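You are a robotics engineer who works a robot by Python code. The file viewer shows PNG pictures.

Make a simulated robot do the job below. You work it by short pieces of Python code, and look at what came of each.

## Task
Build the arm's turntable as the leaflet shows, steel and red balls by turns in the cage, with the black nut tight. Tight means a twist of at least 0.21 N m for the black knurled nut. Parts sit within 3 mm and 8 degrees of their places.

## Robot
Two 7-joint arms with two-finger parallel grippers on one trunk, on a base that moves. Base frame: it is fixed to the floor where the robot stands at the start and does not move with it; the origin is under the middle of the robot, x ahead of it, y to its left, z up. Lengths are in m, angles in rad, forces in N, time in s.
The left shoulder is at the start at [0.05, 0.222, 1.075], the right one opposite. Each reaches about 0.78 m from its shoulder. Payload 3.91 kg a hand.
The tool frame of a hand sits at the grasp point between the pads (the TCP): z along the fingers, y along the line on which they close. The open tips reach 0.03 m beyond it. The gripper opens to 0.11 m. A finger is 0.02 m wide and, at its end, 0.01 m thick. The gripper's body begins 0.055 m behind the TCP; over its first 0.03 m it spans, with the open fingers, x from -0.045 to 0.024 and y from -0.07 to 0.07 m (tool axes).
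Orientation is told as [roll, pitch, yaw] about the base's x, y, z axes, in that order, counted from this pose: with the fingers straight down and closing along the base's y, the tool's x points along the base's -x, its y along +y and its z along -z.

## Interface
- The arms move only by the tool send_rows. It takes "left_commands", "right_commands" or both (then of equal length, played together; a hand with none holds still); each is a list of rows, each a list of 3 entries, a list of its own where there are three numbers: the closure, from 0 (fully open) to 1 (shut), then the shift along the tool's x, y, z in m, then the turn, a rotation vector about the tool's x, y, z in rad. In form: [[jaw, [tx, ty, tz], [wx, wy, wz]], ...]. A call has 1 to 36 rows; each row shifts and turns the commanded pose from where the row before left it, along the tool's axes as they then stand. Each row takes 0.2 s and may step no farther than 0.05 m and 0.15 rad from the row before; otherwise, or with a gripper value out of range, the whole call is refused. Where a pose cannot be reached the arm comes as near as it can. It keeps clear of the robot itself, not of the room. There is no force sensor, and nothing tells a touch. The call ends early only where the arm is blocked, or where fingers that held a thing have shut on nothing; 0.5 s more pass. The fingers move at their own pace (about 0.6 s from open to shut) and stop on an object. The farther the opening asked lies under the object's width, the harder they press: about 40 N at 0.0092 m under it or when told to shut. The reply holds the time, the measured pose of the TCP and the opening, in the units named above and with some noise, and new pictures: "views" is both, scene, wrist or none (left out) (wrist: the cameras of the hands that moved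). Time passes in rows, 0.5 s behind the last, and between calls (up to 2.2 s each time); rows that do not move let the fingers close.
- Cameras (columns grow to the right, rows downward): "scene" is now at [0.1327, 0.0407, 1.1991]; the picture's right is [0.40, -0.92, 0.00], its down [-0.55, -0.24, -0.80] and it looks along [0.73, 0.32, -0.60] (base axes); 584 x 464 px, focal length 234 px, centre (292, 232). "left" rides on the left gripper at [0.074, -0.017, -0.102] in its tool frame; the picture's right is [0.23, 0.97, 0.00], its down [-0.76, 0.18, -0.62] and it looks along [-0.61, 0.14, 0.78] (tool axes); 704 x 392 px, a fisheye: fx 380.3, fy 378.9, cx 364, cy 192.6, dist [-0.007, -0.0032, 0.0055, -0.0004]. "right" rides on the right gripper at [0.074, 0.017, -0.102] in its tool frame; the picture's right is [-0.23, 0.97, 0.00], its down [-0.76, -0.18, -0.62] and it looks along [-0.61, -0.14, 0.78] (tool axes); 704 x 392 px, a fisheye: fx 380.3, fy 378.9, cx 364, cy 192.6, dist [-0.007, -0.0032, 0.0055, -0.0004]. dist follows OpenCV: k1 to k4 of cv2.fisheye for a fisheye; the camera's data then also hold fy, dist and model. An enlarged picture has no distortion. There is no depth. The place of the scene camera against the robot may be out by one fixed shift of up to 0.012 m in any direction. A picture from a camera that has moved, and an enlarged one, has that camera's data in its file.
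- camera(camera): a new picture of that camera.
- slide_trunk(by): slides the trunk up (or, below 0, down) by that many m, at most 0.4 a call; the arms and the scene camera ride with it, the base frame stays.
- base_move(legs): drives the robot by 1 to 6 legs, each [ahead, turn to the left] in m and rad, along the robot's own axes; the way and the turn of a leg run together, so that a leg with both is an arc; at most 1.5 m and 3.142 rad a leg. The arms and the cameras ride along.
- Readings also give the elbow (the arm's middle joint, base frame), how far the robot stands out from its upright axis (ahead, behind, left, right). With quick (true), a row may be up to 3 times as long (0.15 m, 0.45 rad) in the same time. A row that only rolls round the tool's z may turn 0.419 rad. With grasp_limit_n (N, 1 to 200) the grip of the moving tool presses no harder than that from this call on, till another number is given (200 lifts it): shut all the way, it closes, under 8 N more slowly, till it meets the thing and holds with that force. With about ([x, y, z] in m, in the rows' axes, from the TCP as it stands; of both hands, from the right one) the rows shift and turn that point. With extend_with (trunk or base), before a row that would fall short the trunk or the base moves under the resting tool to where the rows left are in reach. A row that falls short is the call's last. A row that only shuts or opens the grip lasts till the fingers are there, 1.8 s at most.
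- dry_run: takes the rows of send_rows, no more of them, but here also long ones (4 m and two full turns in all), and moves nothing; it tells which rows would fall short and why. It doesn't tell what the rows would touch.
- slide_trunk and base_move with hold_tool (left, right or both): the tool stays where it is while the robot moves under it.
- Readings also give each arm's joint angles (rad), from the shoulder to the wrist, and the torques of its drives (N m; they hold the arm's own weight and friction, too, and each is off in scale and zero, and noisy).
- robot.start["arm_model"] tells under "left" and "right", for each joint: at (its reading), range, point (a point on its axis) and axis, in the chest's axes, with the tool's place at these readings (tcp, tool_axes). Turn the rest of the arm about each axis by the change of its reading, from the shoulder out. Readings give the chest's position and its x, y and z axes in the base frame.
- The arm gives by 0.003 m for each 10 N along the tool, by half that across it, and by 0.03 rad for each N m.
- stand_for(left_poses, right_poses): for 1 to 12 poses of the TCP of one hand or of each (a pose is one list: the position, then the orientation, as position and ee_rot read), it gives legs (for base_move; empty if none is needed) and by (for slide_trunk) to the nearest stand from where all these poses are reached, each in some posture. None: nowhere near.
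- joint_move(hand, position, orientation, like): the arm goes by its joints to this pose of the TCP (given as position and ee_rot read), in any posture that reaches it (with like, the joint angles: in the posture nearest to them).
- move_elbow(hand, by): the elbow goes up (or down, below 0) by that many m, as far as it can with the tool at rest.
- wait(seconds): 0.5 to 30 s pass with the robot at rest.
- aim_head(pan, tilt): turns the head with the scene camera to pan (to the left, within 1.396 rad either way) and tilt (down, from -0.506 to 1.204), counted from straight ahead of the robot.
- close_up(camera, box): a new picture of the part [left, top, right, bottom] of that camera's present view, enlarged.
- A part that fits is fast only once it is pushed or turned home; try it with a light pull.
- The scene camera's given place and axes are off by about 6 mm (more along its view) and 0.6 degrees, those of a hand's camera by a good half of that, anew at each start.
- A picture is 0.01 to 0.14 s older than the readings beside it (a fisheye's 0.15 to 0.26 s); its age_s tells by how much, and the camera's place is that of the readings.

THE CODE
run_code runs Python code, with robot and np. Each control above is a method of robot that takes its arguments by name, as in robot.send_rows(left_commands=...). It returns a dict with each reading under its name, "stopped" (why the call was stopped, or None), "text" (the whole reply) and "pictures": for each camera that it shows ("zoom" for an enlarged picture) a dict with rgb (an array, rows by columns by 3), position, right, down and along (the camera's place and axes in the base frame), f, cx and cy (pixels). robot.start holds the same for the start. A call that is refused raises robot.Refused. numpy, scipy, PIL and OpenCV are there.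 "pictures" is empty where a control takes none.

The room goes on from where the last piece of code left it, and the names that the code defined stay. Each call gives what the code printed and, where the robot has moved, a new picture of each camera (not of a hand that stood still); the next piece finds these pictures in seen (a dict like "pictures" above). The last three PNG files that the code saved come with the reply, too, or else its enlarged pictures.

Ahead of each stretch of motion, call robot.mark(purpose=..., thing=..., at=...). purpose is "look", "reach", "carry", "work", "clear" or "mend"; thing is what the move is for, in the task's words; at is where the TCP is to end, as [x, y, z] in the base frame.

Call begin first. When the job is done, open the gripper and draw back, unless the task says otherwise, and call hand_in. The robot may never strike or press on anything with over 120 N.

Request:
begin()

```text
The code runs in /workdir/runs/start0.
t: 0.0
left_position: [0.3034, 0.2681, 1.1452]
left_ee_rot: [0.0, -0.001, 0.001]
left_grip_width: 0.1098
left_joint angles: [-0.077, 2.269, 0.672, 1.937, -0.712, 1.73, -2.426]
left_joint torques: [5.03, 4.89, 5.19, -5.81, 0.08, 0.0, 0.03]
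left_elbow: [0.0818, 0.442, 1.2745]
right_position: [0.404, -0.0149, 1.1896]
right_ee_rot: [0.0, -0.001, -0.001]
right_grip_width: 0.1099
right_joint angles: [2.18, 0.148, -1.398, 1.173, 2.07, -2.011, 1.192]
right_joint torques: [13.83, 2.15, 4.51, -2.77, -0.11, -0.02, -0.06]
right_elbow: [0.2918, -0.2478, 1.2488]
trunk travel left (down, up): [-0.317, 0.165]
robot x, y, heading: [-0.0001, -0.001, -0.002]
stands out: [0.448, 0.293, 0.517, 0.314]
chest position: [0.0001, 0.0005, 1.0749]
chest axes: [[1.0, 0.0, 0.0], [0.0, 1.0, 0.0], [0.0, 0.0, 1.0]]
head pan, tilt: [0.414, 0.644]
at 0 s; pictures: scene, right, left
```

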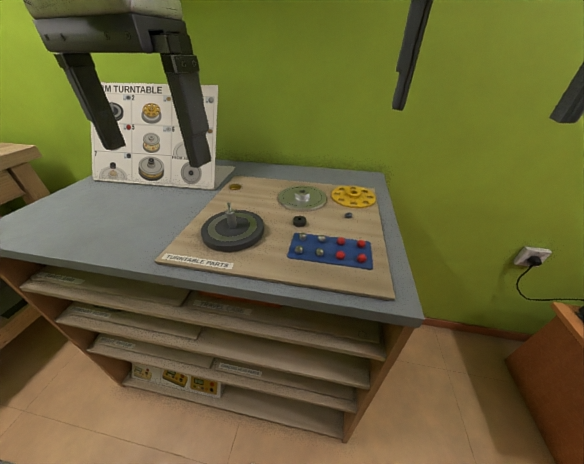

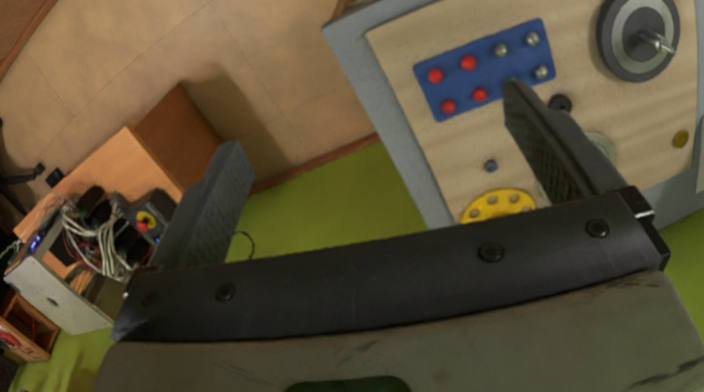

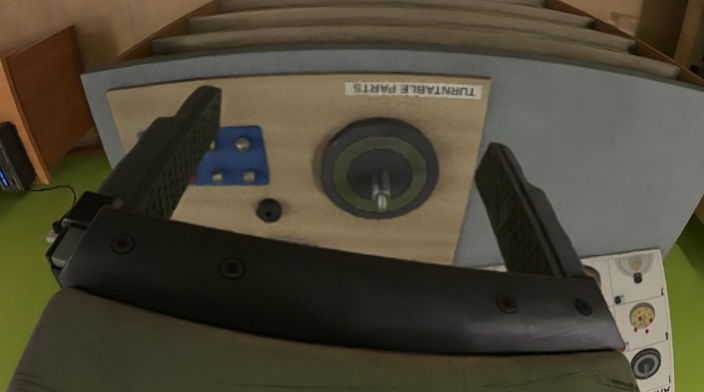

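```python
from PIL import Image
print(robot.start.keys())
print(robot.start['arm_model'])
def save(p,name):
    Image.fromarray(p['rgb']).save(name)
r=robot.close_up(camera='scene',box=[85,75,225,195]); p=r['pictures']['zoom']; save(p,'a.png'); print({k:v for k,v in p.items() if k!='rgb'},p['rgb'].shape)
r=robot.close_up(camera='scene',box=[190,170,390,290]); p=r['pictures']['zoom']; save(p,'b.png')
print(r['text'])
print({k:v for k,v in robot.start['pictures']['left'].items() if k!='rgb'})
```

```text
dict_keys(['stopped', 'text', 't', 'left_position', 'left_ee_rot', 'left_grip_width', 'left_joint angles', 'left_joint torques', 'left_elbow', 'right_position', 'right_ee_rot', 'right_grip_width', 'right_joint angles', 'right_joint torques', 'right_elbow', 'trunk travel left (down, up)', 'robot x, y, heading', 'stands out', 'chest position', 'chest axes', 'head pan, tilt', 'pictures', 'arm_model'])
{'left': {'at': [-0.07749, 2.26928, 0.6716, 1.93714, -0.71297, 1.72875, -2.42601], 'range': [[-1.15192, 2.96706], [-0.40143, 2.56563], [-2.56563, 2.56563], [0.03491, 2.51327], [-2.86234, 2.86234], [-2.00713, 2.00713], [-3.00197, 3.00197]], 'point': [[0.05, 0.1578, 0.0], [0.05, 0.2222, 0.0], [0.0544, 0.2906, 0.0572], [0.0811, 0.4421, 0.1991], [0.1566, 0.3939, 0.2285], [0.3026, 0.267, 0.2593], [0.3026, 0.267, 0.2043]], 'axis': [[0.0, -1.0, 0.0], [0.997, 0.0, -0.0773], [-0.0497, -0.7658, -0.6411], [0.574, 0.5034, -0.6458], [-0.7453, 0.6479, -0.1573], [0.6561, 0.7547, 0.0001], [0.0, -0.0001, 1.0]], 'slides': [False, False, False, False, False, False, False], 'tcp': [0.3026, 0.267, 0.0693], 'tool_axes': [[-1.0, 0.0001, 0.0], [0.0001, 1.0, 0.0001], [0.0, 0.0001, -1.0]]}, 'right': {'at': [2.17992, 0.14835, -1.39871, 1.17286, 2.07066, -2.00992, 1.19223], 'range': [[-1.15192, 2.96706],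 [-0.40143, 2.56563], [-2.56563, 2.56563], [0.03491, 2.51327], [-2.86234, 2.86234], [-2.00713, 2.00713], [-3.00197, 3.00197]], 'point': [[0.05, -0.1578, 0.0], [0.05, -0.2222, 0.0], [0.1224, -0.2354, 0.0505], [0.2918, -0.2467, 0.1729], [0.3374, -0.1795, 0.2208], [0.4028, -0.0148, 0.3041], [0.4029, -0.0148, 0.2491]], 'axis': [[0.0, -1.0, 0.0], [0.5721, 0.0, -0.8202], [0.8112, -0.1477, 0.5658], [-0.5844, -0.1694, 0.7936], [0.3341, 0.841, 0.4255], [0.9291, -0.3697, 0.0013], [0.0013, -0.0001, -1.0]], 'slides': [False, False, False, False, False, False, False], 'tcp': [0.4031, -0.0148, 0.1141], 'tool_axes': [[-1.0, 0.0001, -0.0013], [0.0001, 1.0, -0.0001], [0.0013, -0.0001, -1.0]]}}
{'position': array([0.1327, 0.0407, 1.1991]), 'right': array([ 0.402 , -0.9156,  0.    ]), 'down': array([-0.5496, -0.2413, -0.7998]), 'along': array([ 0.7324,  0.3215, -0.6002]), 'f': 906.2, 'cx': 821.7, 'cy': 607.1, 'age_s': 0.035} (464, 584, 3)
2.92 times; it has an f, cx and cy of its own
{'position': array([0.2303, 0.2503, 1.2465]), 'right': array([-0.2282,  0.9736,  0.0026]), 'down': array([0.7613, 0.1769, 0.6238]), 'along': array([ 0.6068,  0.1443, -0.7816]), 'f': 380.3, 'cx': 364.0, 'cy': 192.6, 'fy': 378.9, 'dist': array([-0.007 , -0.0032,  0.0055, -0.0004]), 'model': 'fisheye', 'age_s': 0.242}
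at 0 s; pictures: a.png, b.png
```

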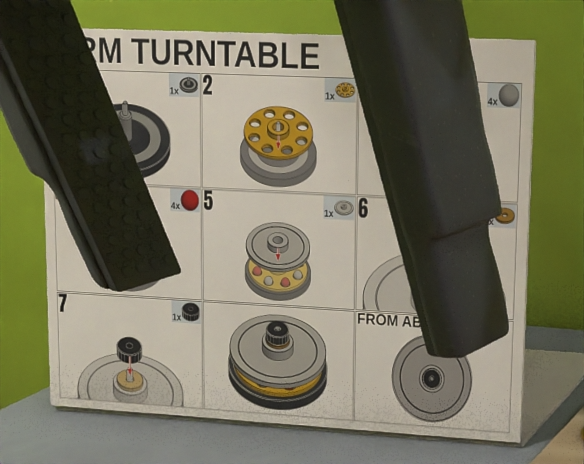

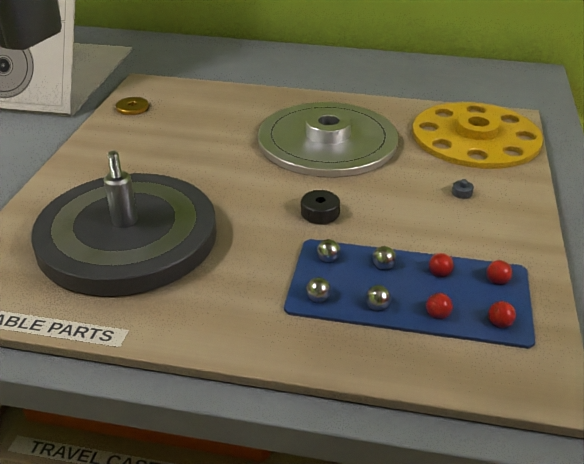

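```python
def zoom(cam,box,name=None):
    p=robot.close_up(camera=cam,box=[float(b) for b in box])['pictures']['zoom']
    if name: save(p,name)
    return p
def mosaic(ps,name,cols=2):
    ims=[p['rgb'] if isinstance(p,dict) else p for p in ps]
    h=max(i.shape[0] for i in ims); w=max(i.shape[1] for i in ims)
    rows=(len(ims)+cols-1)//cols
    M=np.zeros((rows*h,cols*w,3),np.uint8)
    for k,i in enumerate(ims):
        M[(k//cols)*h:(k//cols)*h+i.shape[0],(k%cols)*w:(k%cols)*w+i.shape[1]]=i
    Image.fromarray(M).save(name)
a=[zoom('scene',b) for b in ([125,90,180,130],[125,120,180,157],[90,147,140,187],[128,147,178,187])]
mosaic(a,'a.png')
a=[zoom('scene',b) for b in ([165,147,220,192],[170,90,225,150],[90,90,140,130],[90,115,140,155])]
mosaic(a,'b.png')
Z0={n:zoom('scene',b) for n,b in dict(base=[195,195,270,255],top=[272,175,332,220],cage=[325,175,385,220],nut=[285,205,360,240],balls=[285,222,380,280],washer=[220,175,250,198]).items()}
mosaic(list(Z0.values()),'c.png')
```

```text
at 0 s; pictures: a.png, b.png, c.png
```

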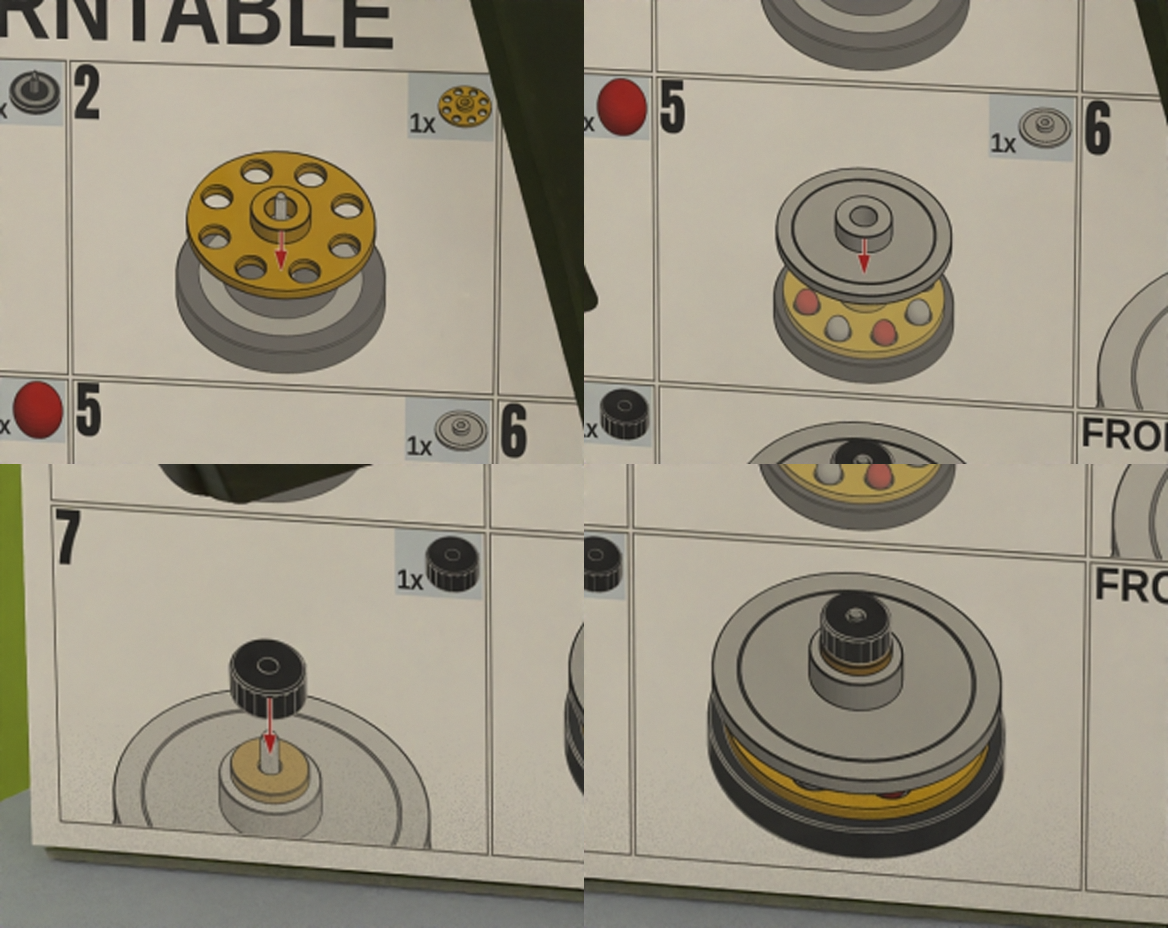

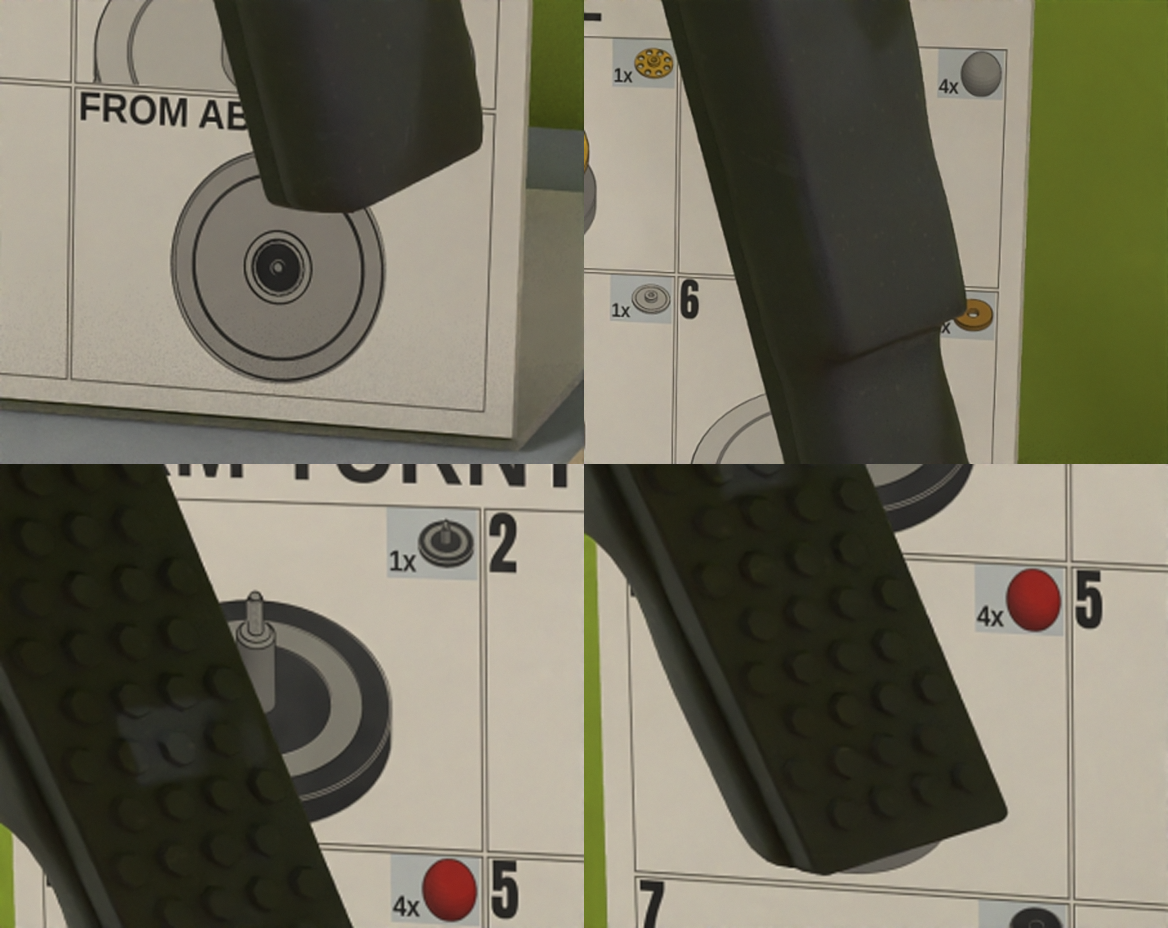

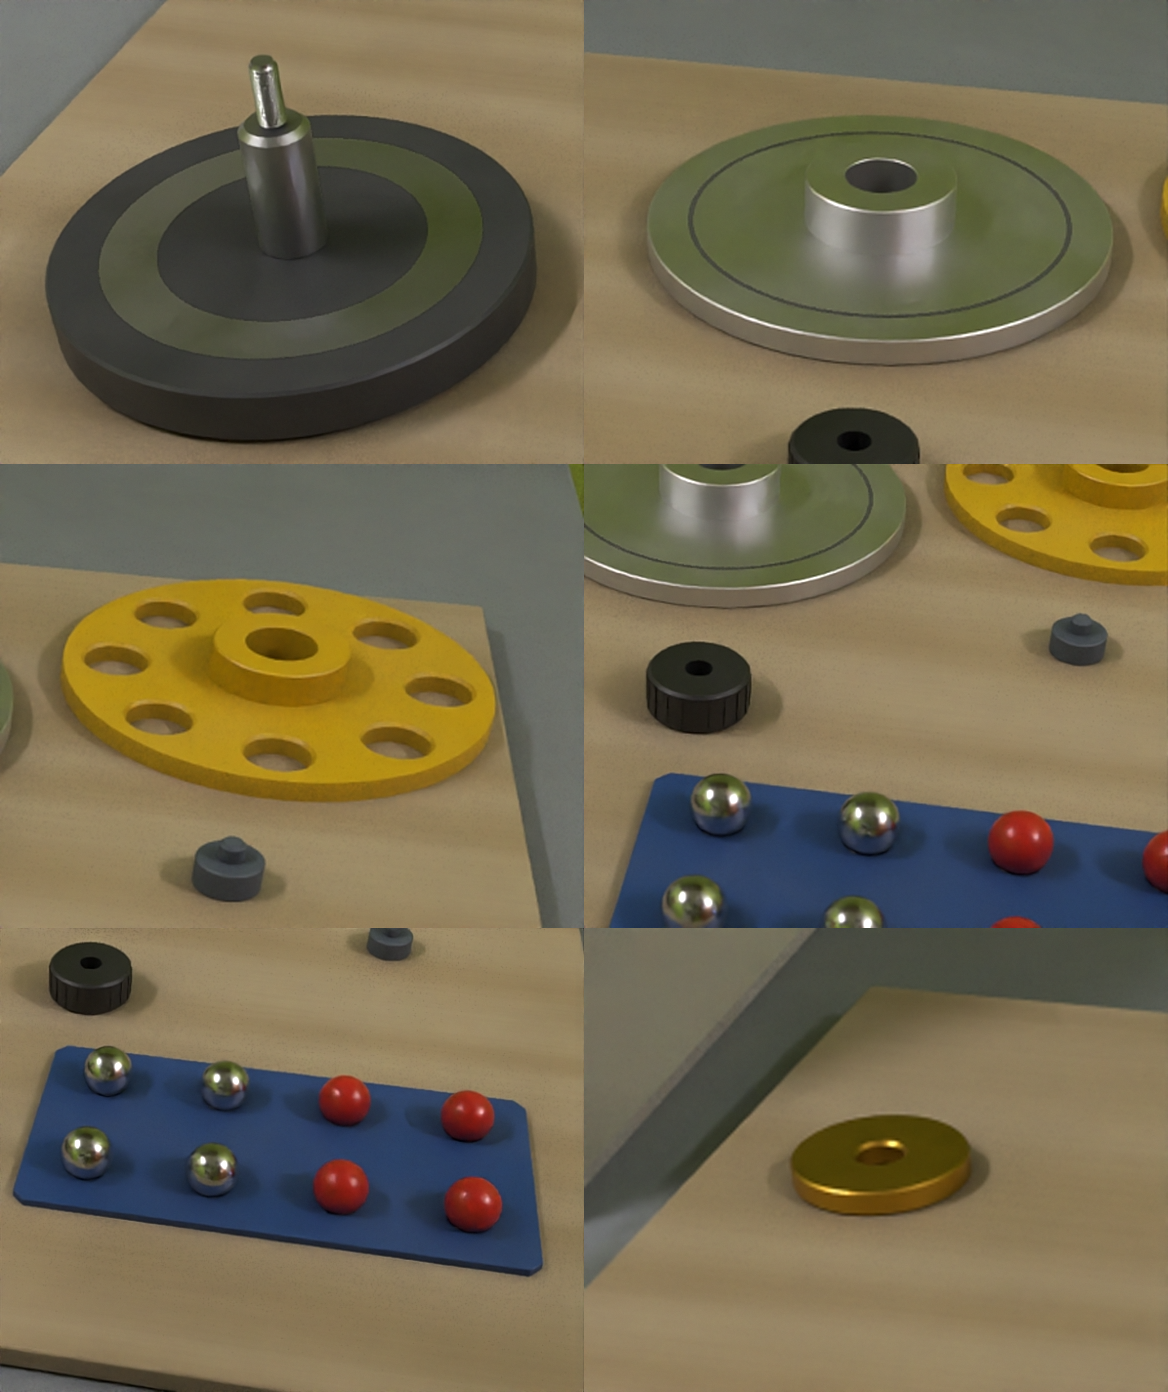

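```python
import cv2
from scipy.spatial.transform import Rotation as Rot
from scipy.optimize import least_squares
def ray(p,u,v):
    if p.get('model')=='fisheye':
        K=np.array([[p['f'],0,p['cx']],[0,p['fy'],p['cy']],[0,0,1]])
        x,y=cv2.fisheye.undistortPoints(np.array([[[u,v]]],float),K,np.array(p['dist'],float))[0,0]
    else:
        x=(u-p['cx'])/p['f']; y=(v-p['cy'])/p.get('fy',p['f'])
    d=p['along']+x*p['right']+y*p['down']
    return np.array(p['position']),d/np.linalg.norm(d)
def proj(p,X):
    X=np.atleast_2d(X)-p['position']
    c=np.stack([X@p['right'],X@p['down'],X@p['along']],1)
    if p.get('model')=='fisheye':
        r=np.hypot(c[:,0],c[:,1]); th=np.arctan2(r,c[:,2]); k=p['dist']
        td=th*(1+k[0]*th**2+k[1]*th**4+k[2]*th**6+k[3]*th**8)
        return np.stack([p['cx']+p['f']*td*c[:,0]/r,p['cy']+p['fy']*td*c[:,1]/r],1)
    return np.stack([p['cx']+p['f']*c[:,0]/c[:,2],p['cy']+p.get('fy',p['f'])*c[:,1]/c[:,2]],1)
def onz(p,u,v,z):
    o,d=ray(p,u,v); return o+d*(z-o[2])/d[2]
def tri(obs):
    A=np.zeros((3,3));b=np.zeros(3)
    rs=[ray(*o) for o in obs]
    for o,d in rs:
        M=np.eye(3)-np.outer(d,d);A+=M;b+=M@o
    X=np.linalg.solve(A,b)
    return X,[np.linalg.norm(np.cross(X-o,d)) for o,d in rs]
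np.set_printoptions(precision=4,suppress=True,linewidth=150)
L0={n:zoom('left',b) for n,b in dict(base=[300,110,460,225],balls=[180,115,310,230]).items()}
R0={n:zoom('right',b) for n,b in dict(base=[580,0,700,90],balls=[405,10,580,125],cage=[440,140,560,230],washer=[640,110,704,165]).items()}
mosaic(list(L0.values())+list(R0.values()),'a.png')
for p in list(L0.values())+list(R0.values()): print({k:v for k,v in p.items() if k!='rgb'},p['rgb'].shape)
```

```text
{'position': array([0.2303, 0.2503, 1.2465]), 'right': array([-0.2282,  0.9736,  0.0026]), 'down': array([0.7613, 0.1769, 0.6238]), 'along': array([ 0.6068,  0.1443, -0.7816]), 'f': 1617.8, 'cx': 279.6, 'cy': 464.3, 'age_s': 0.242} (704, 704, 3)
{'position': array([0.2303, 0.2503, 1.2465]), 'right': array([-0.2282,  0.9736,  0.0026]), 'down': array([0.7613, 0.1769, 0.6238]), 'along': array([ 0.6068,  0.1443, -0.7816]), 'f': 1794.7, 'cx': 960.5, 'cy': 458.5, 'age_s': 0.242} (704, 704, 3)
{'position': array([0.3285, 0.0024, 1.2912]), 'right': array([0.228 , 0.9736, 0.0002]), 'down': array([ 0.7599, -0.1781,  0.6252]), 'along': array([ 0.6088, -0.1425, -0.7804]), 'f': 919.3, 'cx': -606.4, 'cy': 873.3, 'age_s': 0.211} (704, 704, 3)
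{'position': array([0.3285, 0.0024, 1.2912]), 'right': array([0.228 , 0.9736, 0.0002]), 'down': array([ 0.7599, -0.1781,  0.6252]), 'along': array([ 0.6088, -0.1425, -0.7804]), 'f': 1177.7, 'cx': -129.1, 'cy': 811.7, 'age_s': 0.211} (704, 704, 3)
{'position': array([0.3285, 0.0024, 1.2912]), 'right': array([0.228 , 0.9736, 0.0002]), 'down': array([ 0.7599, -0.1781,  0.6252]), 'along': array([ 0.6088, -0.1425, -0.7804]), 'f': 1905.3, 'cx': -385.8, 'cy': 394.8, 'age_s': 0.211} (704, 704, 3)
{'position': array([0.3285, 0.0024, 1.2912]), 'right': array([0.228 , 0.9736, 0.0002]), 'down': array([ 0.7599, -0.1781,  0.6252]), 'along': array([ 0.6088, -0.1425, -0.7804]), 'f': 1784.6, 'cx': -1596.3, 'cy': 712.2, 'age_s': 0.211} (704, 704, 3)
at 0 s; pictures: none, as the robot has not moved
```

View /workdir/runs/start0/a.png

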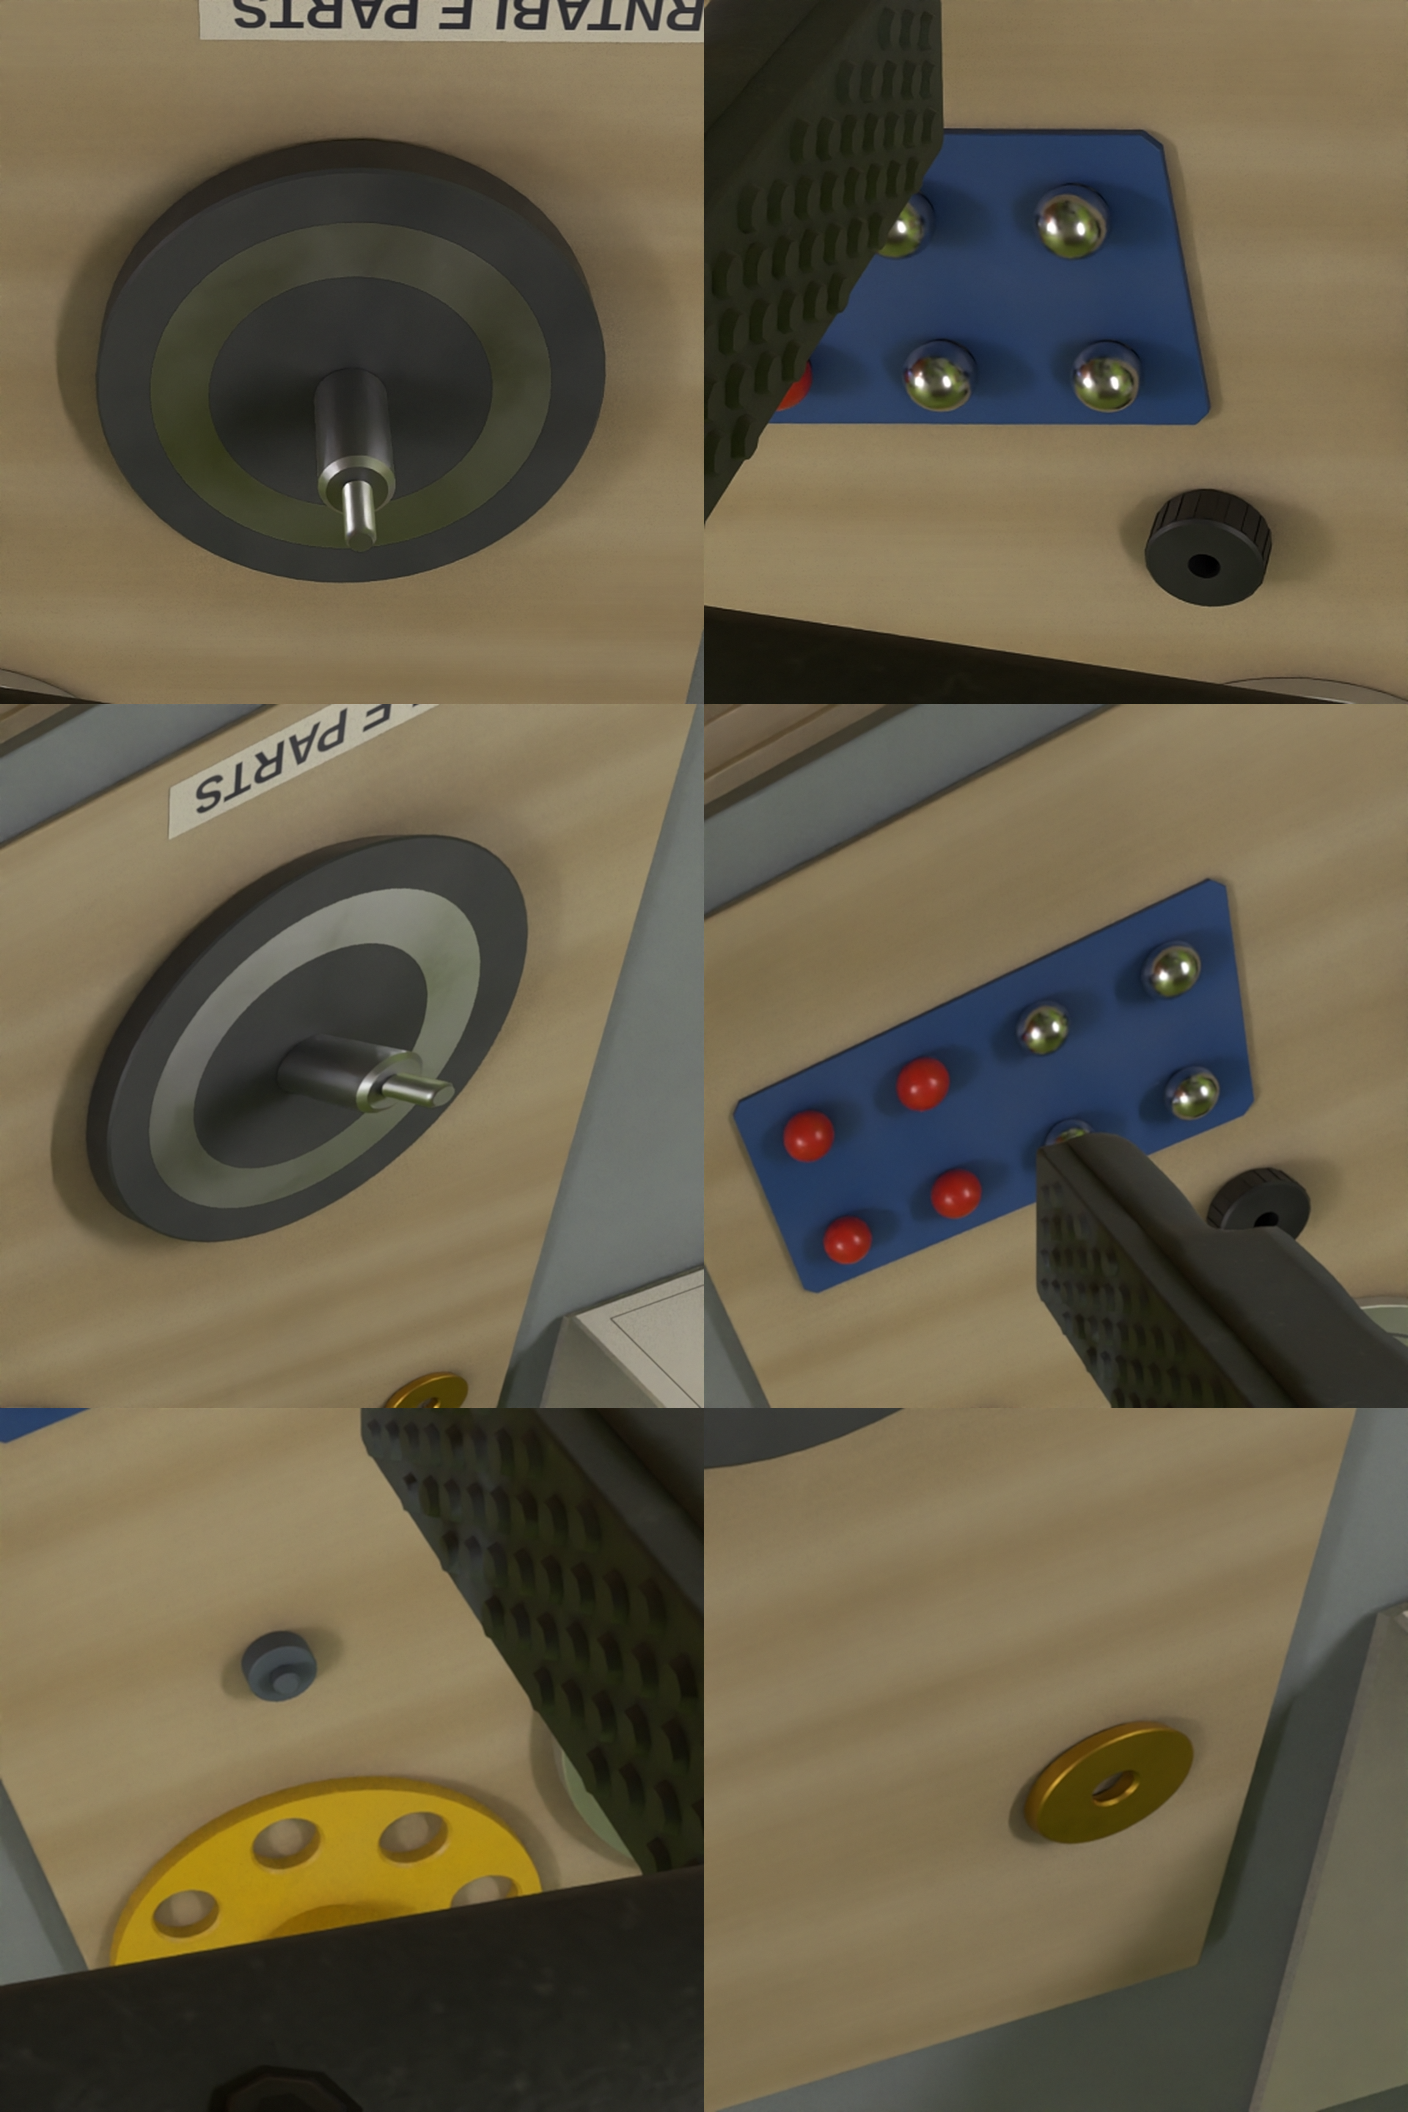

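```python
obs=dict(tip=[(Z0['base'],261,62),(L0['base'],360,540),(R0['base'],444,391)],
n1=[(Z0['balls'],85,224),(L0['balls'],368,221),(R0['balls'],468,265)],
n2=[(Z0['balls'],212,241),(R0['balls'],339,323)],
n3=[(Z0['balls'],341,258),(R0['balls'],219,380)],
n4=[(Z0['balls'],473,276),(R0['balls'],105,432)],
f1=[(Z0['balls'],107,142),(L0['balls'],402,375),(R0['balls'],488,389)],
f2=[(Z0['balls'],225,157),(L0['balls'],236,375)],
f3=[(Z0['balls'],344,172),(R0['balls'],252,490)],
f4=[(Z0['balls'],467,187),(R0['balls'],143,536)],
nut=[(Z0['nut'],115,203),(L0['balls'],500,566)],
washer=[(Z0['washer'],296,225),(R0['washer'],411,379)],
plug=[(Z0['cage'],232,378),(R0['cage'],285,276)])
for k,o in obs.items():
    X,e=tri(o); print(k,X,np.array(e)*1000)
    if len(o)==3: print('   LR',tri(o[1:]), 'SL',tri(o[:2])[0],'SR',tri(o[::2])[0])
```

```text
tip [0.4716 0.329  0.9549] [4.2044 2.8135 2.8311]
   LR (array([0.4732, 0.3273, 0.9545]), [np.float64(0.0017732125455833467), np.float64(0.0017732125455835154)]) SL [0.4677 0.3279 0.9594] SR [0.4734 0.3334 0.9505]
n1 [0.4691 0.1687 0.8862] [4.3547 3.2048 2.0597]
   LR (array([0.4699, 0.1667, 0.8877]), [np.float64(0.001396981091535542), np.float64(0.0013969810915353455)]) SL [0.4662 0.1696 0.8898] SR [0.4717 0.1719 0.8795]
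n2 [0.4808 0.1306 0.8796] [2.0651 2.0651]
n3 [0.4913 0.0901 0.8785] [1.6139 1.6139]
n4 [0.501  0.0493 0.8778] [1.2911 1.2911]
f1 [0.5118 0.1782 0.8869] [4.0776 2.9137 1.9613]
   LR (array([0.5124, 0.1762, 0.8883]), [np.float64(0.0012541671501058883), np.float64(0.0012541671501058367)]) SL [0.5084 0.1788 0.8906] SR [0.5151 0.1813 0.8804]
f2 [0.519  0.139  0.8889] [3.12 3.12]
f3 [0.5346 0.1001 0.8791] [1.7616 1.7616]
f4 [0.5438 0.0592 0.8791] [1.5546 1.5546]
nut [0.5614 0.207  0.8959] [2.8228 2.8228]
washer [0.6586 0.4557 0.8833] [3.444 3.444]
plug [0.6471 0.1091 0.885 ] [1.878 1.878]
at 0 s; pictures: none, as the robot has not moved
```

```python
S=robot.start['pictures']['scene']
zb=0.876
print('table edge',onz(S,0,250,zb-0.008),onz(S,423,320,zb-0.008))
print('cage top',onz(Z0['cage'],281,179,zb+0.014),'top',onz(Z0['top'],297,176,zb+0.022))
def circ(p,pts,z):
    P=np.array([onz(p,u,v,z) for u,v in pts])[:,:2]
    A=np.c_[2*P,np.ones(len(P))]; s=np.linalg.lstsq(A,(P**2).sum(1),rcond=None)[0]
    r=np.sqrt(s[2]+s[0]**2+s[1]**2); return s[:2],r,np.std(np.linalg.norm(P-s[:2],axis=1))
print('base ring',circ(L0['base'],[(150,390),(355,222),(551,380),(340,548)],0.892))
print('cage',circ(Z0['cage'],[(63,195),(250,115),(496,220),(320,321)],zb+0.005))
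print('cagehub',circ(Z0['cage'],[(213,178),(280,150),(350,183),(285,213)],zb+0.014))
print('cagehole',circ(Z0['cage'],[(245,178),(280,164),(318,181),(283,196)],zb+0.014))
print('tophub',circ(Z0['top'],[(222,176),(297,145),(372,178),(297,213)],zb+0.022))
print('tophole',circ(Z0['top'],[(260,176),(297,159),(333,176),(297,193)],zb+0.022))
print('top',circ(Z0['top'],[(64,225),(297,116),(528,228),(297,342)],zb+0.007))
print('nut',circ(Z0['nut'],[(63,207),(115,178),(167,205),(115,236)],0.893))
print('washer',circ(Z0['washer'],[(208,232),(300,187),(386,220),(290,264)],0.881))
for yaw in (0.0,0.236):
  for kw in (dict(left_poses=[[0.472,0.328,0.93,0,0,yaw],[0.66,0.456,0.905,0,0,yaw],[0.69,0.24,0.92,0,0,yaw],[0.74,0.1,0.92,0,0,yaw],[0.5,0.05,0.91,0,0,yaw]]),
           dict(left_poses=[[0.472,0.328,0.93,0,0,yaw],[0.66,0.456,0.905,0,0,yaw],[0.69,0.24,0.92,0,0,yaw]],right_poses=[[0.74,0.1,0.92,0,0,yaw],[0.5,0.05,0.91,0,0,yaw],[0.472,0.328,0.93,0,0,yaw]])):
    try: print(robot.stand_for(**kw)['text'])
    except Exception as e: print(e)
```

```text
table edge [0.2275 0.7631 0.868 ] [ 0.4087 -0.0625  0.868 ]
cage top [0.7539 0.1213 0.89  ] top [0.6823 0.2501 0.898 ]
base ring (array([0.4787, 0.3291]), np.float64(0.05437003254833133), np.float64(0.00011813380485235345))
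cage (array([0.7519, 0.1203]), np.float64(0.06301234137901236), np.float64(0.0004250389316551082))
cagehub (array([0.7529, 0.1209]), np.float64(0.0198966223027733), np.float64(0.00017845252039857466))
cagehole (array([0.7534, 0.121 ]), np.float64(0.010353533371788647), np.float64(0.0001500850225146741))
tophub (array([0.6811, 0.2496]), np.float64(0.02112838314384821), np.float64(0.0002437800484678514))
tophole (array([0.6824, 0.2503]), np.float64(0.010447726535531325), np.float64(3.73322371330004e-05))
top (array([0.6841, 0.2509]), np.float64(0.06753939895859123), np.float64(0.0005346553544223656))
nut (array([0.5594, 0.2081]), np.float64(0.01570209085431514), np.float64(8.697863906139544e-07))
washer (array([0.6658, 0.4642]), np.float64(0.016748164235160276), np.float64(1.8792601271744242e-05))
legs: [[0.0, 0.785], [0.1061, 0.0], [0.0, -1.833]]
by: 0.0
legs: None
by: None
legs: [[0.0, 0.785], [0.1061, 0.0], [0.0, -1.833]]
by: 0.0
legs: None
by: None
at 0 s; pictures: scene
```

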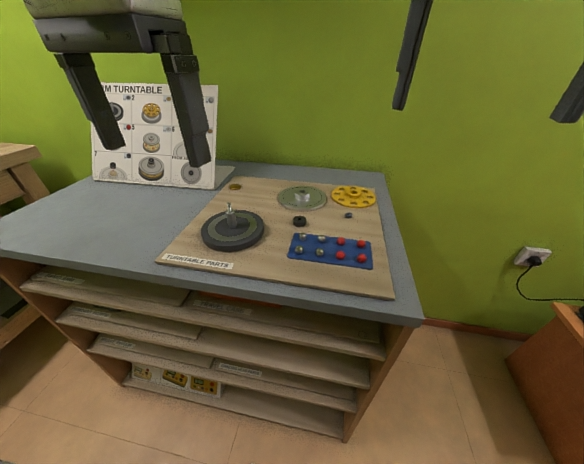

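```python
def endpose(legs,x=0,y=0,h=0):
    for a,t in legs:
        if abs(t)<1e-9: x+=a*np.cos(h); y+=a*np.sin(h)
        else:
            r=a/t; x+=r*(np.sin(h+t)-np.sin(h)); y+=-r*(np.cos(h+t)-np.cos(h))
        h+=t
    return x,y,h
th=0.22; U=np.array([np.cos(th),np.sin(th)]); V=np.array([-np.sin(th),np.cos(th)])
print('edge u',U@[0.2275,0.7631],U@[0.4087,-0.0625])
def probe(**kw):
    r=robot.stand_for(**kw)
    if r['legs'] is None: print(kw,None); return
    x,y,h=endpose(r['legs']); print([np.round(v,3)[:,:3].tolist() for v in kw.values()],r['legs'],r['by'],'u %.3f v %.3f hrel %.2f'%(U@[x,y],V@[x,y],h-th))
for d in (0.68,0.72,0.76,0.8,0.84,0.88,0.92):
    p=U*d+V*0.2; probe(left_poses=[[p[0],p[1],0.92,0,0,0.2]])
for d in (0.6,0.64,0.68,0.72,0.76,0.8):
    p=U*d-V*0.1; probe(right_poses=[[p[0],p[1],0.92,0,0,0.2]])
probe(left_poses=[[0.753,0.121,0.91,0,0,0]])
probe(left_poses=[[0.663,0.46,0.905,0,0,0.3]])
probe(left_poses=[[0.753,0.121,0.91,0,0,0],[0.663,0.46,0.905,0,0,0.3]])
```

```text
edge u 0.3885476950957241 0.3852099360988641
[[[0.62, 0.344, 0.92]]] [[0.075, 0.0], [0.0, -0.262]] 0.0 u 0.073 v -0.016 hrel -0.48
[[[0.659, 0.352, 0.92]]] [[0.075, 0.0], [0.0, -0.524]] 0.0 u 0.073 v -0.016 hrel -0.74
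[[[0.698, 0.361, 0.92]]] [[0.0, 0.785], [0.1061, 0.0], [0.0, -1.309]] 0.0 u 0.090 v 0.057 hrel -0.74
[[[0.737, 0.37, 0.92]]] [[0.0, 0.785], [0.1061, 0.0], [0.0, -1.833]] 0.0 u 0.090 v 0.057 hrel -1.27
[[[0.776, 0.378, 0.92]]] [[0.0, 0.785], [0.1061, 0.0], [0.0, -1.833]] 0.0 u 0.090 v 0.057 hrel -1.27
[[[0.815, 0.387, 0.92]]] [[0.0, -0.464], [0.8385, 0.0], [0.0, 0.464]] 0.0 u 0.650 v -0.530 hrel -0.22
[[[0.854, 0.396, 0.92]]] [[0.0, -0.464], [0.8385, 0.0], [0.0, 0.464]] 0.0 u 0.650 v -0.530 hrel -0.22
[[[0.607, 0.033, 0.92]]] [[0.0, 0.785], [0.1061, 0.0], [0.0, -0.524]] 0.0 u 0.090 v 0.057 hrel 0.04
[[[0.646, 0.042, 0.92]]] [[0.075, 0.0], [0.0, 0.524]] 0.0 u 0.073 v -0.016 hrel 0.30
[[[0.685, 0.051, 0.92]]] [[0.0, 0.785], [0.1061, 0.0], [0.0, -0.262]] 0.0 u 0.090 v 0.057 hrel 0.30
[[[0.724, 0.06, 0.92]]] [[0.075, 0.0], [0.0, 1.047]] 0.0 u 0.073 v -0.016 hrel 0.83
[[[0.764, 0.068, 0.92]]] [[0.0, 0.785], [0.1061, 0.0], [0.0, 0.262]] 0.0 u 0.090 v 0.057 hrel 0.83
[[[0.803, 0.077, 0.92]]] [[0.0, 0.785], [0.1061, 0.0], [0.0, 0.262]] 0.0 u 0.090 v 0.057 hrel 0.83
[[[0.753, 0.121, 0.91]]] [[0.075, 0.0], [0.0, -1.047]] 0.0 u 0.073 v -0.016 hrel -1.27
[[[0.663, 0.46, 0.905]]] [[0.0, 0.785], [0.1061, 0.0], [0.0, -1.309]] 0.0 u 0.090 v 0.057 hrel -0.74
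[[[0.753, 0.121, 0.91], [0.663, 0.46, 0.905]]] [[0.0, 0.785], [0.1061, 0.0], [0.0, -1.833]] 0.0 u 0.090 v 0.057 hrel -1.27
at 0 s; pictures: scene
```

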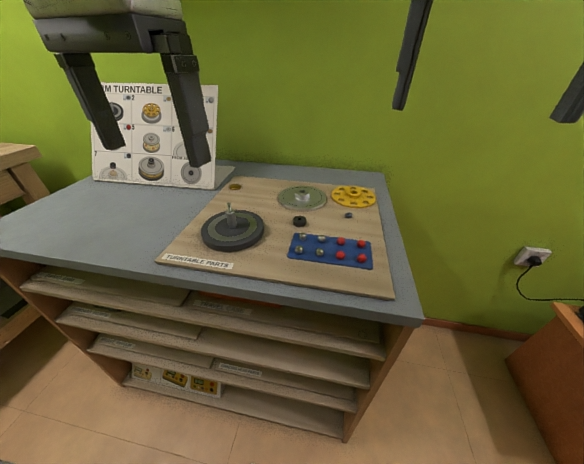

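```python
RD=np.diag([-1.,1,-1])
def Rof(e): return Rot.from_euler('xyz',e).as_matrix()@RD
def Ryaw(y): return Rof([0,0,y])
def rel_row(jaw,p0,R0_,p1,R1):
    return [float(jaw),(R0_.T@(np.array(p1)-p0)).tolist(),Rot.from_matrix(R0_.T@R1).as_rotvec().tolist()]
def dry_from(stand,wps):
    x,y,h=stand; Rz=Rot.from_euler('z',-h).as_matrix()
    p=np.array(robot.start['left_position']);R=Ryaw(0);rows=[]
    for w in wps:
        q=Rz@(np.array(w[:3])-[x,y,0]); Q=Ryaw(w[3]-h)
        rows.append(rel_row(0,p,R,q,Q)); p,R=q,Q
    return robot.dry_run(left_commands=rows)
for legs in ([[0.097,-0.45]],[[0.097,-0.55]]):
    st=endpose(legs); print(st)
    for yw in (0.2,1.5):
        r=dry_from(st,[[0.70,0.121,0.99,yw],[0.753,0.121,0.91,yw],[0.753,0.121,1.0,yw],[0.475,0.329,1.0,yw],[0.475,0.329,0.925,yw],[0.47,0.168,0.97,yw],[0.47,0.168,0.91,yw],[0.5,0.05,0.91,yw],[0.663,0.46,0.905,max(yw,0.9)],[0.475,0.329,0.97,max(yw,0.9)],[0.475,0.329,0.97,3],[0.475,0.329,0.97,5.2],[0.475,0.329,0.97,3],[0.475,0.329,0.97,0.3]])
        print(yw,r['text'])
print(r.keys())
```

```text
(np.float64(0.09375923735286519), np.float64(-0.021459180159534092), -0.45)
0.2 every row is in reach
1.5 every row is in reach
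(np.float64(0.09218302037504353), np.float64(-0.026009311564050817), -0.55)
0.2 every row is in reach
1.5 every row is in reach
dict_keys(['stopped', 'text', 'every row is in reach', 'pictures'])
at 0 s; pictures: scene
```

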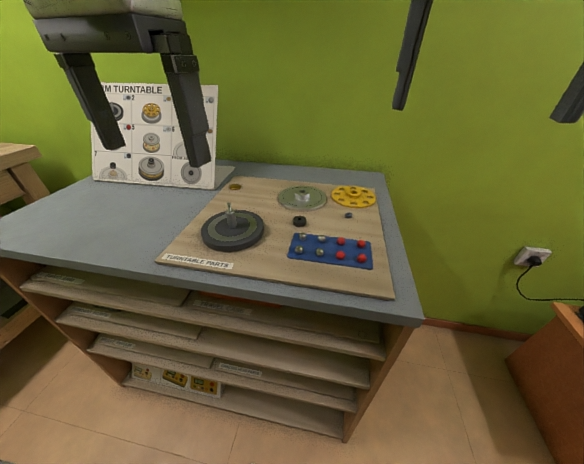

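```python
for i in range(3):
    r=robot.camera(camera='left'); p=r['pictures']['left']; print(r['text'][:300],p['position'],p['along'])
robot.mark(purpose='reach',thing='cage',at=[0.483,0.088,1.145])
r=robot.base_move(legs=[[0.097,-0.45]]); print(r['text'])
robot.mark(purpose='look',thing='turntable parts and leaflet',at=[0.483,0.088,1.145])
r=robot.aim_head(pan=1.1,tilt=0.62); print(r['text'])
last=r
```

```text
taken [0.2303 0.2503 1.2465] [ 0.6068  0.1443 -0.7816]
taken [0.2303 0.2503 1.2465] [ 0.6068  0.1443 -0.7816]
taken [0.2303 0.2503 1.2465] [ 0.6068  0.1443 -0.7816]
t: 1.9
left_position: [0.4824, 0.0863, 1.1431]
left_ee_rot: [-0.001, 0.0, -0.455]
left_grip_width: 0.1098
left_joint angles: [-0.077, 2.269, 0.672, 1.937, -0.714, 1.728, -2.426]
left_joint torques: [5.33, 4.5, 5.21, -5.25, 0.17, 0.01, 0.06]
left_elbow: [0.3602, 0.3421, 1.2755]
right_position: [0.45, -0.2097, 1.1889]
right_ee_rot: [-0.001, -0.002, -0.453]
right_grip_width: 0.1099
right_joint angles: [2.18, 0.148, -1.398, 1.175, 2.072, -2.011, 1.194]
right_joint torques: [14.33, 2.1, 4.55, -2.83, -0.16, -0.09, -0.01]
right_elbow: [0.2473, -0.3707, 1.248]
trunk travel left (down, up): [-0.317, 0.165]
robot x, y, heading: [0.0934, -0.0222, -0.451]
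stands out: [0.447, 0.293, 0.517, 0.313]
chest position: [0.0929, -0.0204, 1.0758]
chest axes: [[0.8985, -0.4389, 0.0003], [0.4389, 0.8985, -0.0001], [-0.0002, 0.0002, 1.0]]
head pan, tilt: [0.414, 0.644]
t: 3.3
left_position: [0.4818, 0.0855, 1.1446]
left_ee_rot: [-0.001, 0.0, -0.455]
left_grip_width: 0.1098
left_joint angles: [-0.077, 2.269, 0.672, 1.937, -0.712, 1.728, -2.426]
left_joint torques: [5.04, 4.86, 5.17, -5.58, 0.08, 0.01, 0.04]
left_elbow: [0.3616, 0.3386, 1.2735]
right_position: [0.4474, -0.2112, 1.1898]
right_ee_rot: [0.001, -0.002, -0.456]
right_grip_width: 0.1099
right_joint angles: [2.18, 0.148, -1.398, 1.175, 2.072, -2.011, 1.194]
right_joint torques: [13.53, 2.4, 4.82, -2.33, -0.11, -0.05, -0.05]
right_elbow: [0.2473, -0.3707, 1.248]
trunk travel left (down, up): [-0.317, 0.165]
robot x, y, heading: [0.0937, -0.0223, -0.453]
stands out: [0.448, 0.293, 0.517, 0.314]
chest position: [0.0934, -0.0207, 1.0758]
chest axes: [[0.8983, -0.4394, 0.0], [0.4394, 0.8983, 0.0], [0.0, 0.0, 1.0]]
head pan, tilt: [1.098, 0.618]
at 3 s; pictures: scene, right, left
```

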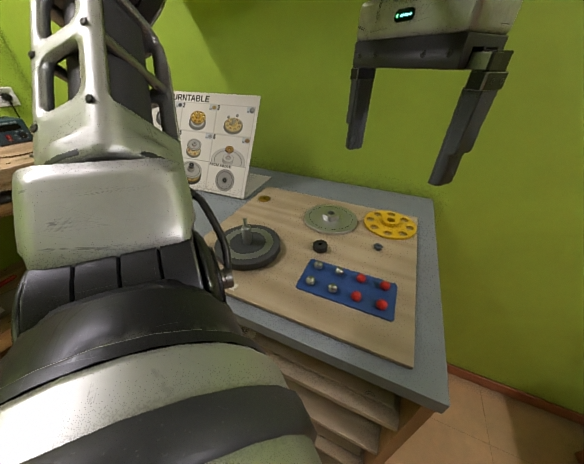

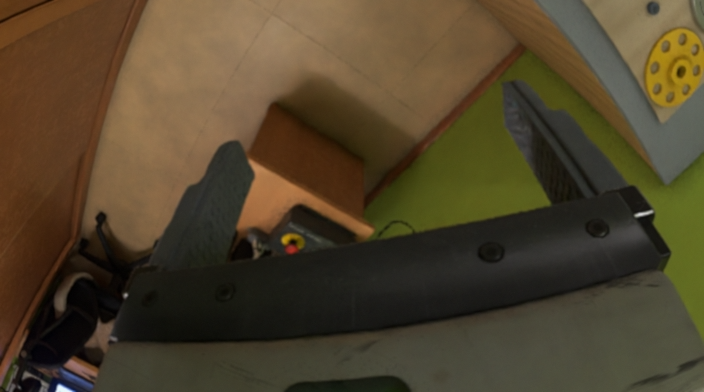

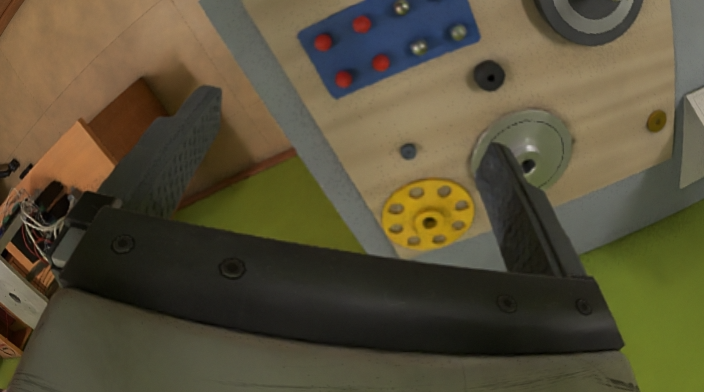

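```python
a=[zoom('scene',b) for b in ([212,100,262,142],[208,135,258,175],[200,163,250,200],[150,90,265,200])]
mosaic(a,'a.png')
def zat(cam,X,rad,ref=None,name=None):
    """close-up round point X with radius rad (m)"""
    ref=ref or robot.camera(camera=cam)['pictures'][cam]
    uv=proj(ref,X)[0]
    P=proj(ref,np.array(X)+rad*np.array([[1,0,0],[-1,0,0],[0,1,0],[0,-1,0],[.7,.7,0],[-.7,.7,0],[.7,-.7,0],[-.7,-.7,0],[0,0,.7],[0,0,-.7]]))
    h,w=ref['rgb'].shape[:2]
    b=[max(0,P[:,0].min()),max(0,P[:,1].min()),min(w,P[:,0].max()),min(h,P[:,1].max())]
    return zoom(cam,b,name)
W=dict(base=([0.476,0.329,0.905],0.085),top=([0.683,0.25,0.885],0.075),cage=([0.753,0.121,0.882],0.07),nut=([0.56,0.208,0.885],0.035),washer=([0.664,0.462,0.878],0.035),balls=([0.507,0.114,0.882],0.1),plug=([0.647,0.109,0.88],0.03))
Z1={n:zat('scene',*w,ref=seen['scene']) for n,w in W.items()}
L1={n:zat('left',*w,ref=seen['left']) for n,w in W.items()}
mosaic(list(Z1.values()),'b.png',3); mosaic(list(L1.values()),'c.png',3)
print(seen['left']['position'],L1['base']['position'],seen['scene']['position'],Z1['base']['position'],last['pictures']['scene']['position'])
R=Rof(last['left_ee_rot']); print(R.T@(seen['left']['position']-last['left_position']))
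R=Rof(robot.start['left_ee_rot']); print(R.T@(L0['base']['position']-robot.start['left_position']))
```

```text
[0.4103 0.1025 1.2474] [0.4103 0.1025 1.2474] [0.2113 0.0224 1.2017] [0.2113 0.0224 1.2017] [0.2113 0.0224 1.2017]
[ 0.0717 -0.0163 -0.1028]
[ 0.073  -0.0177 -0.1014]
at 3 s; pictures: a.png, b.png
```

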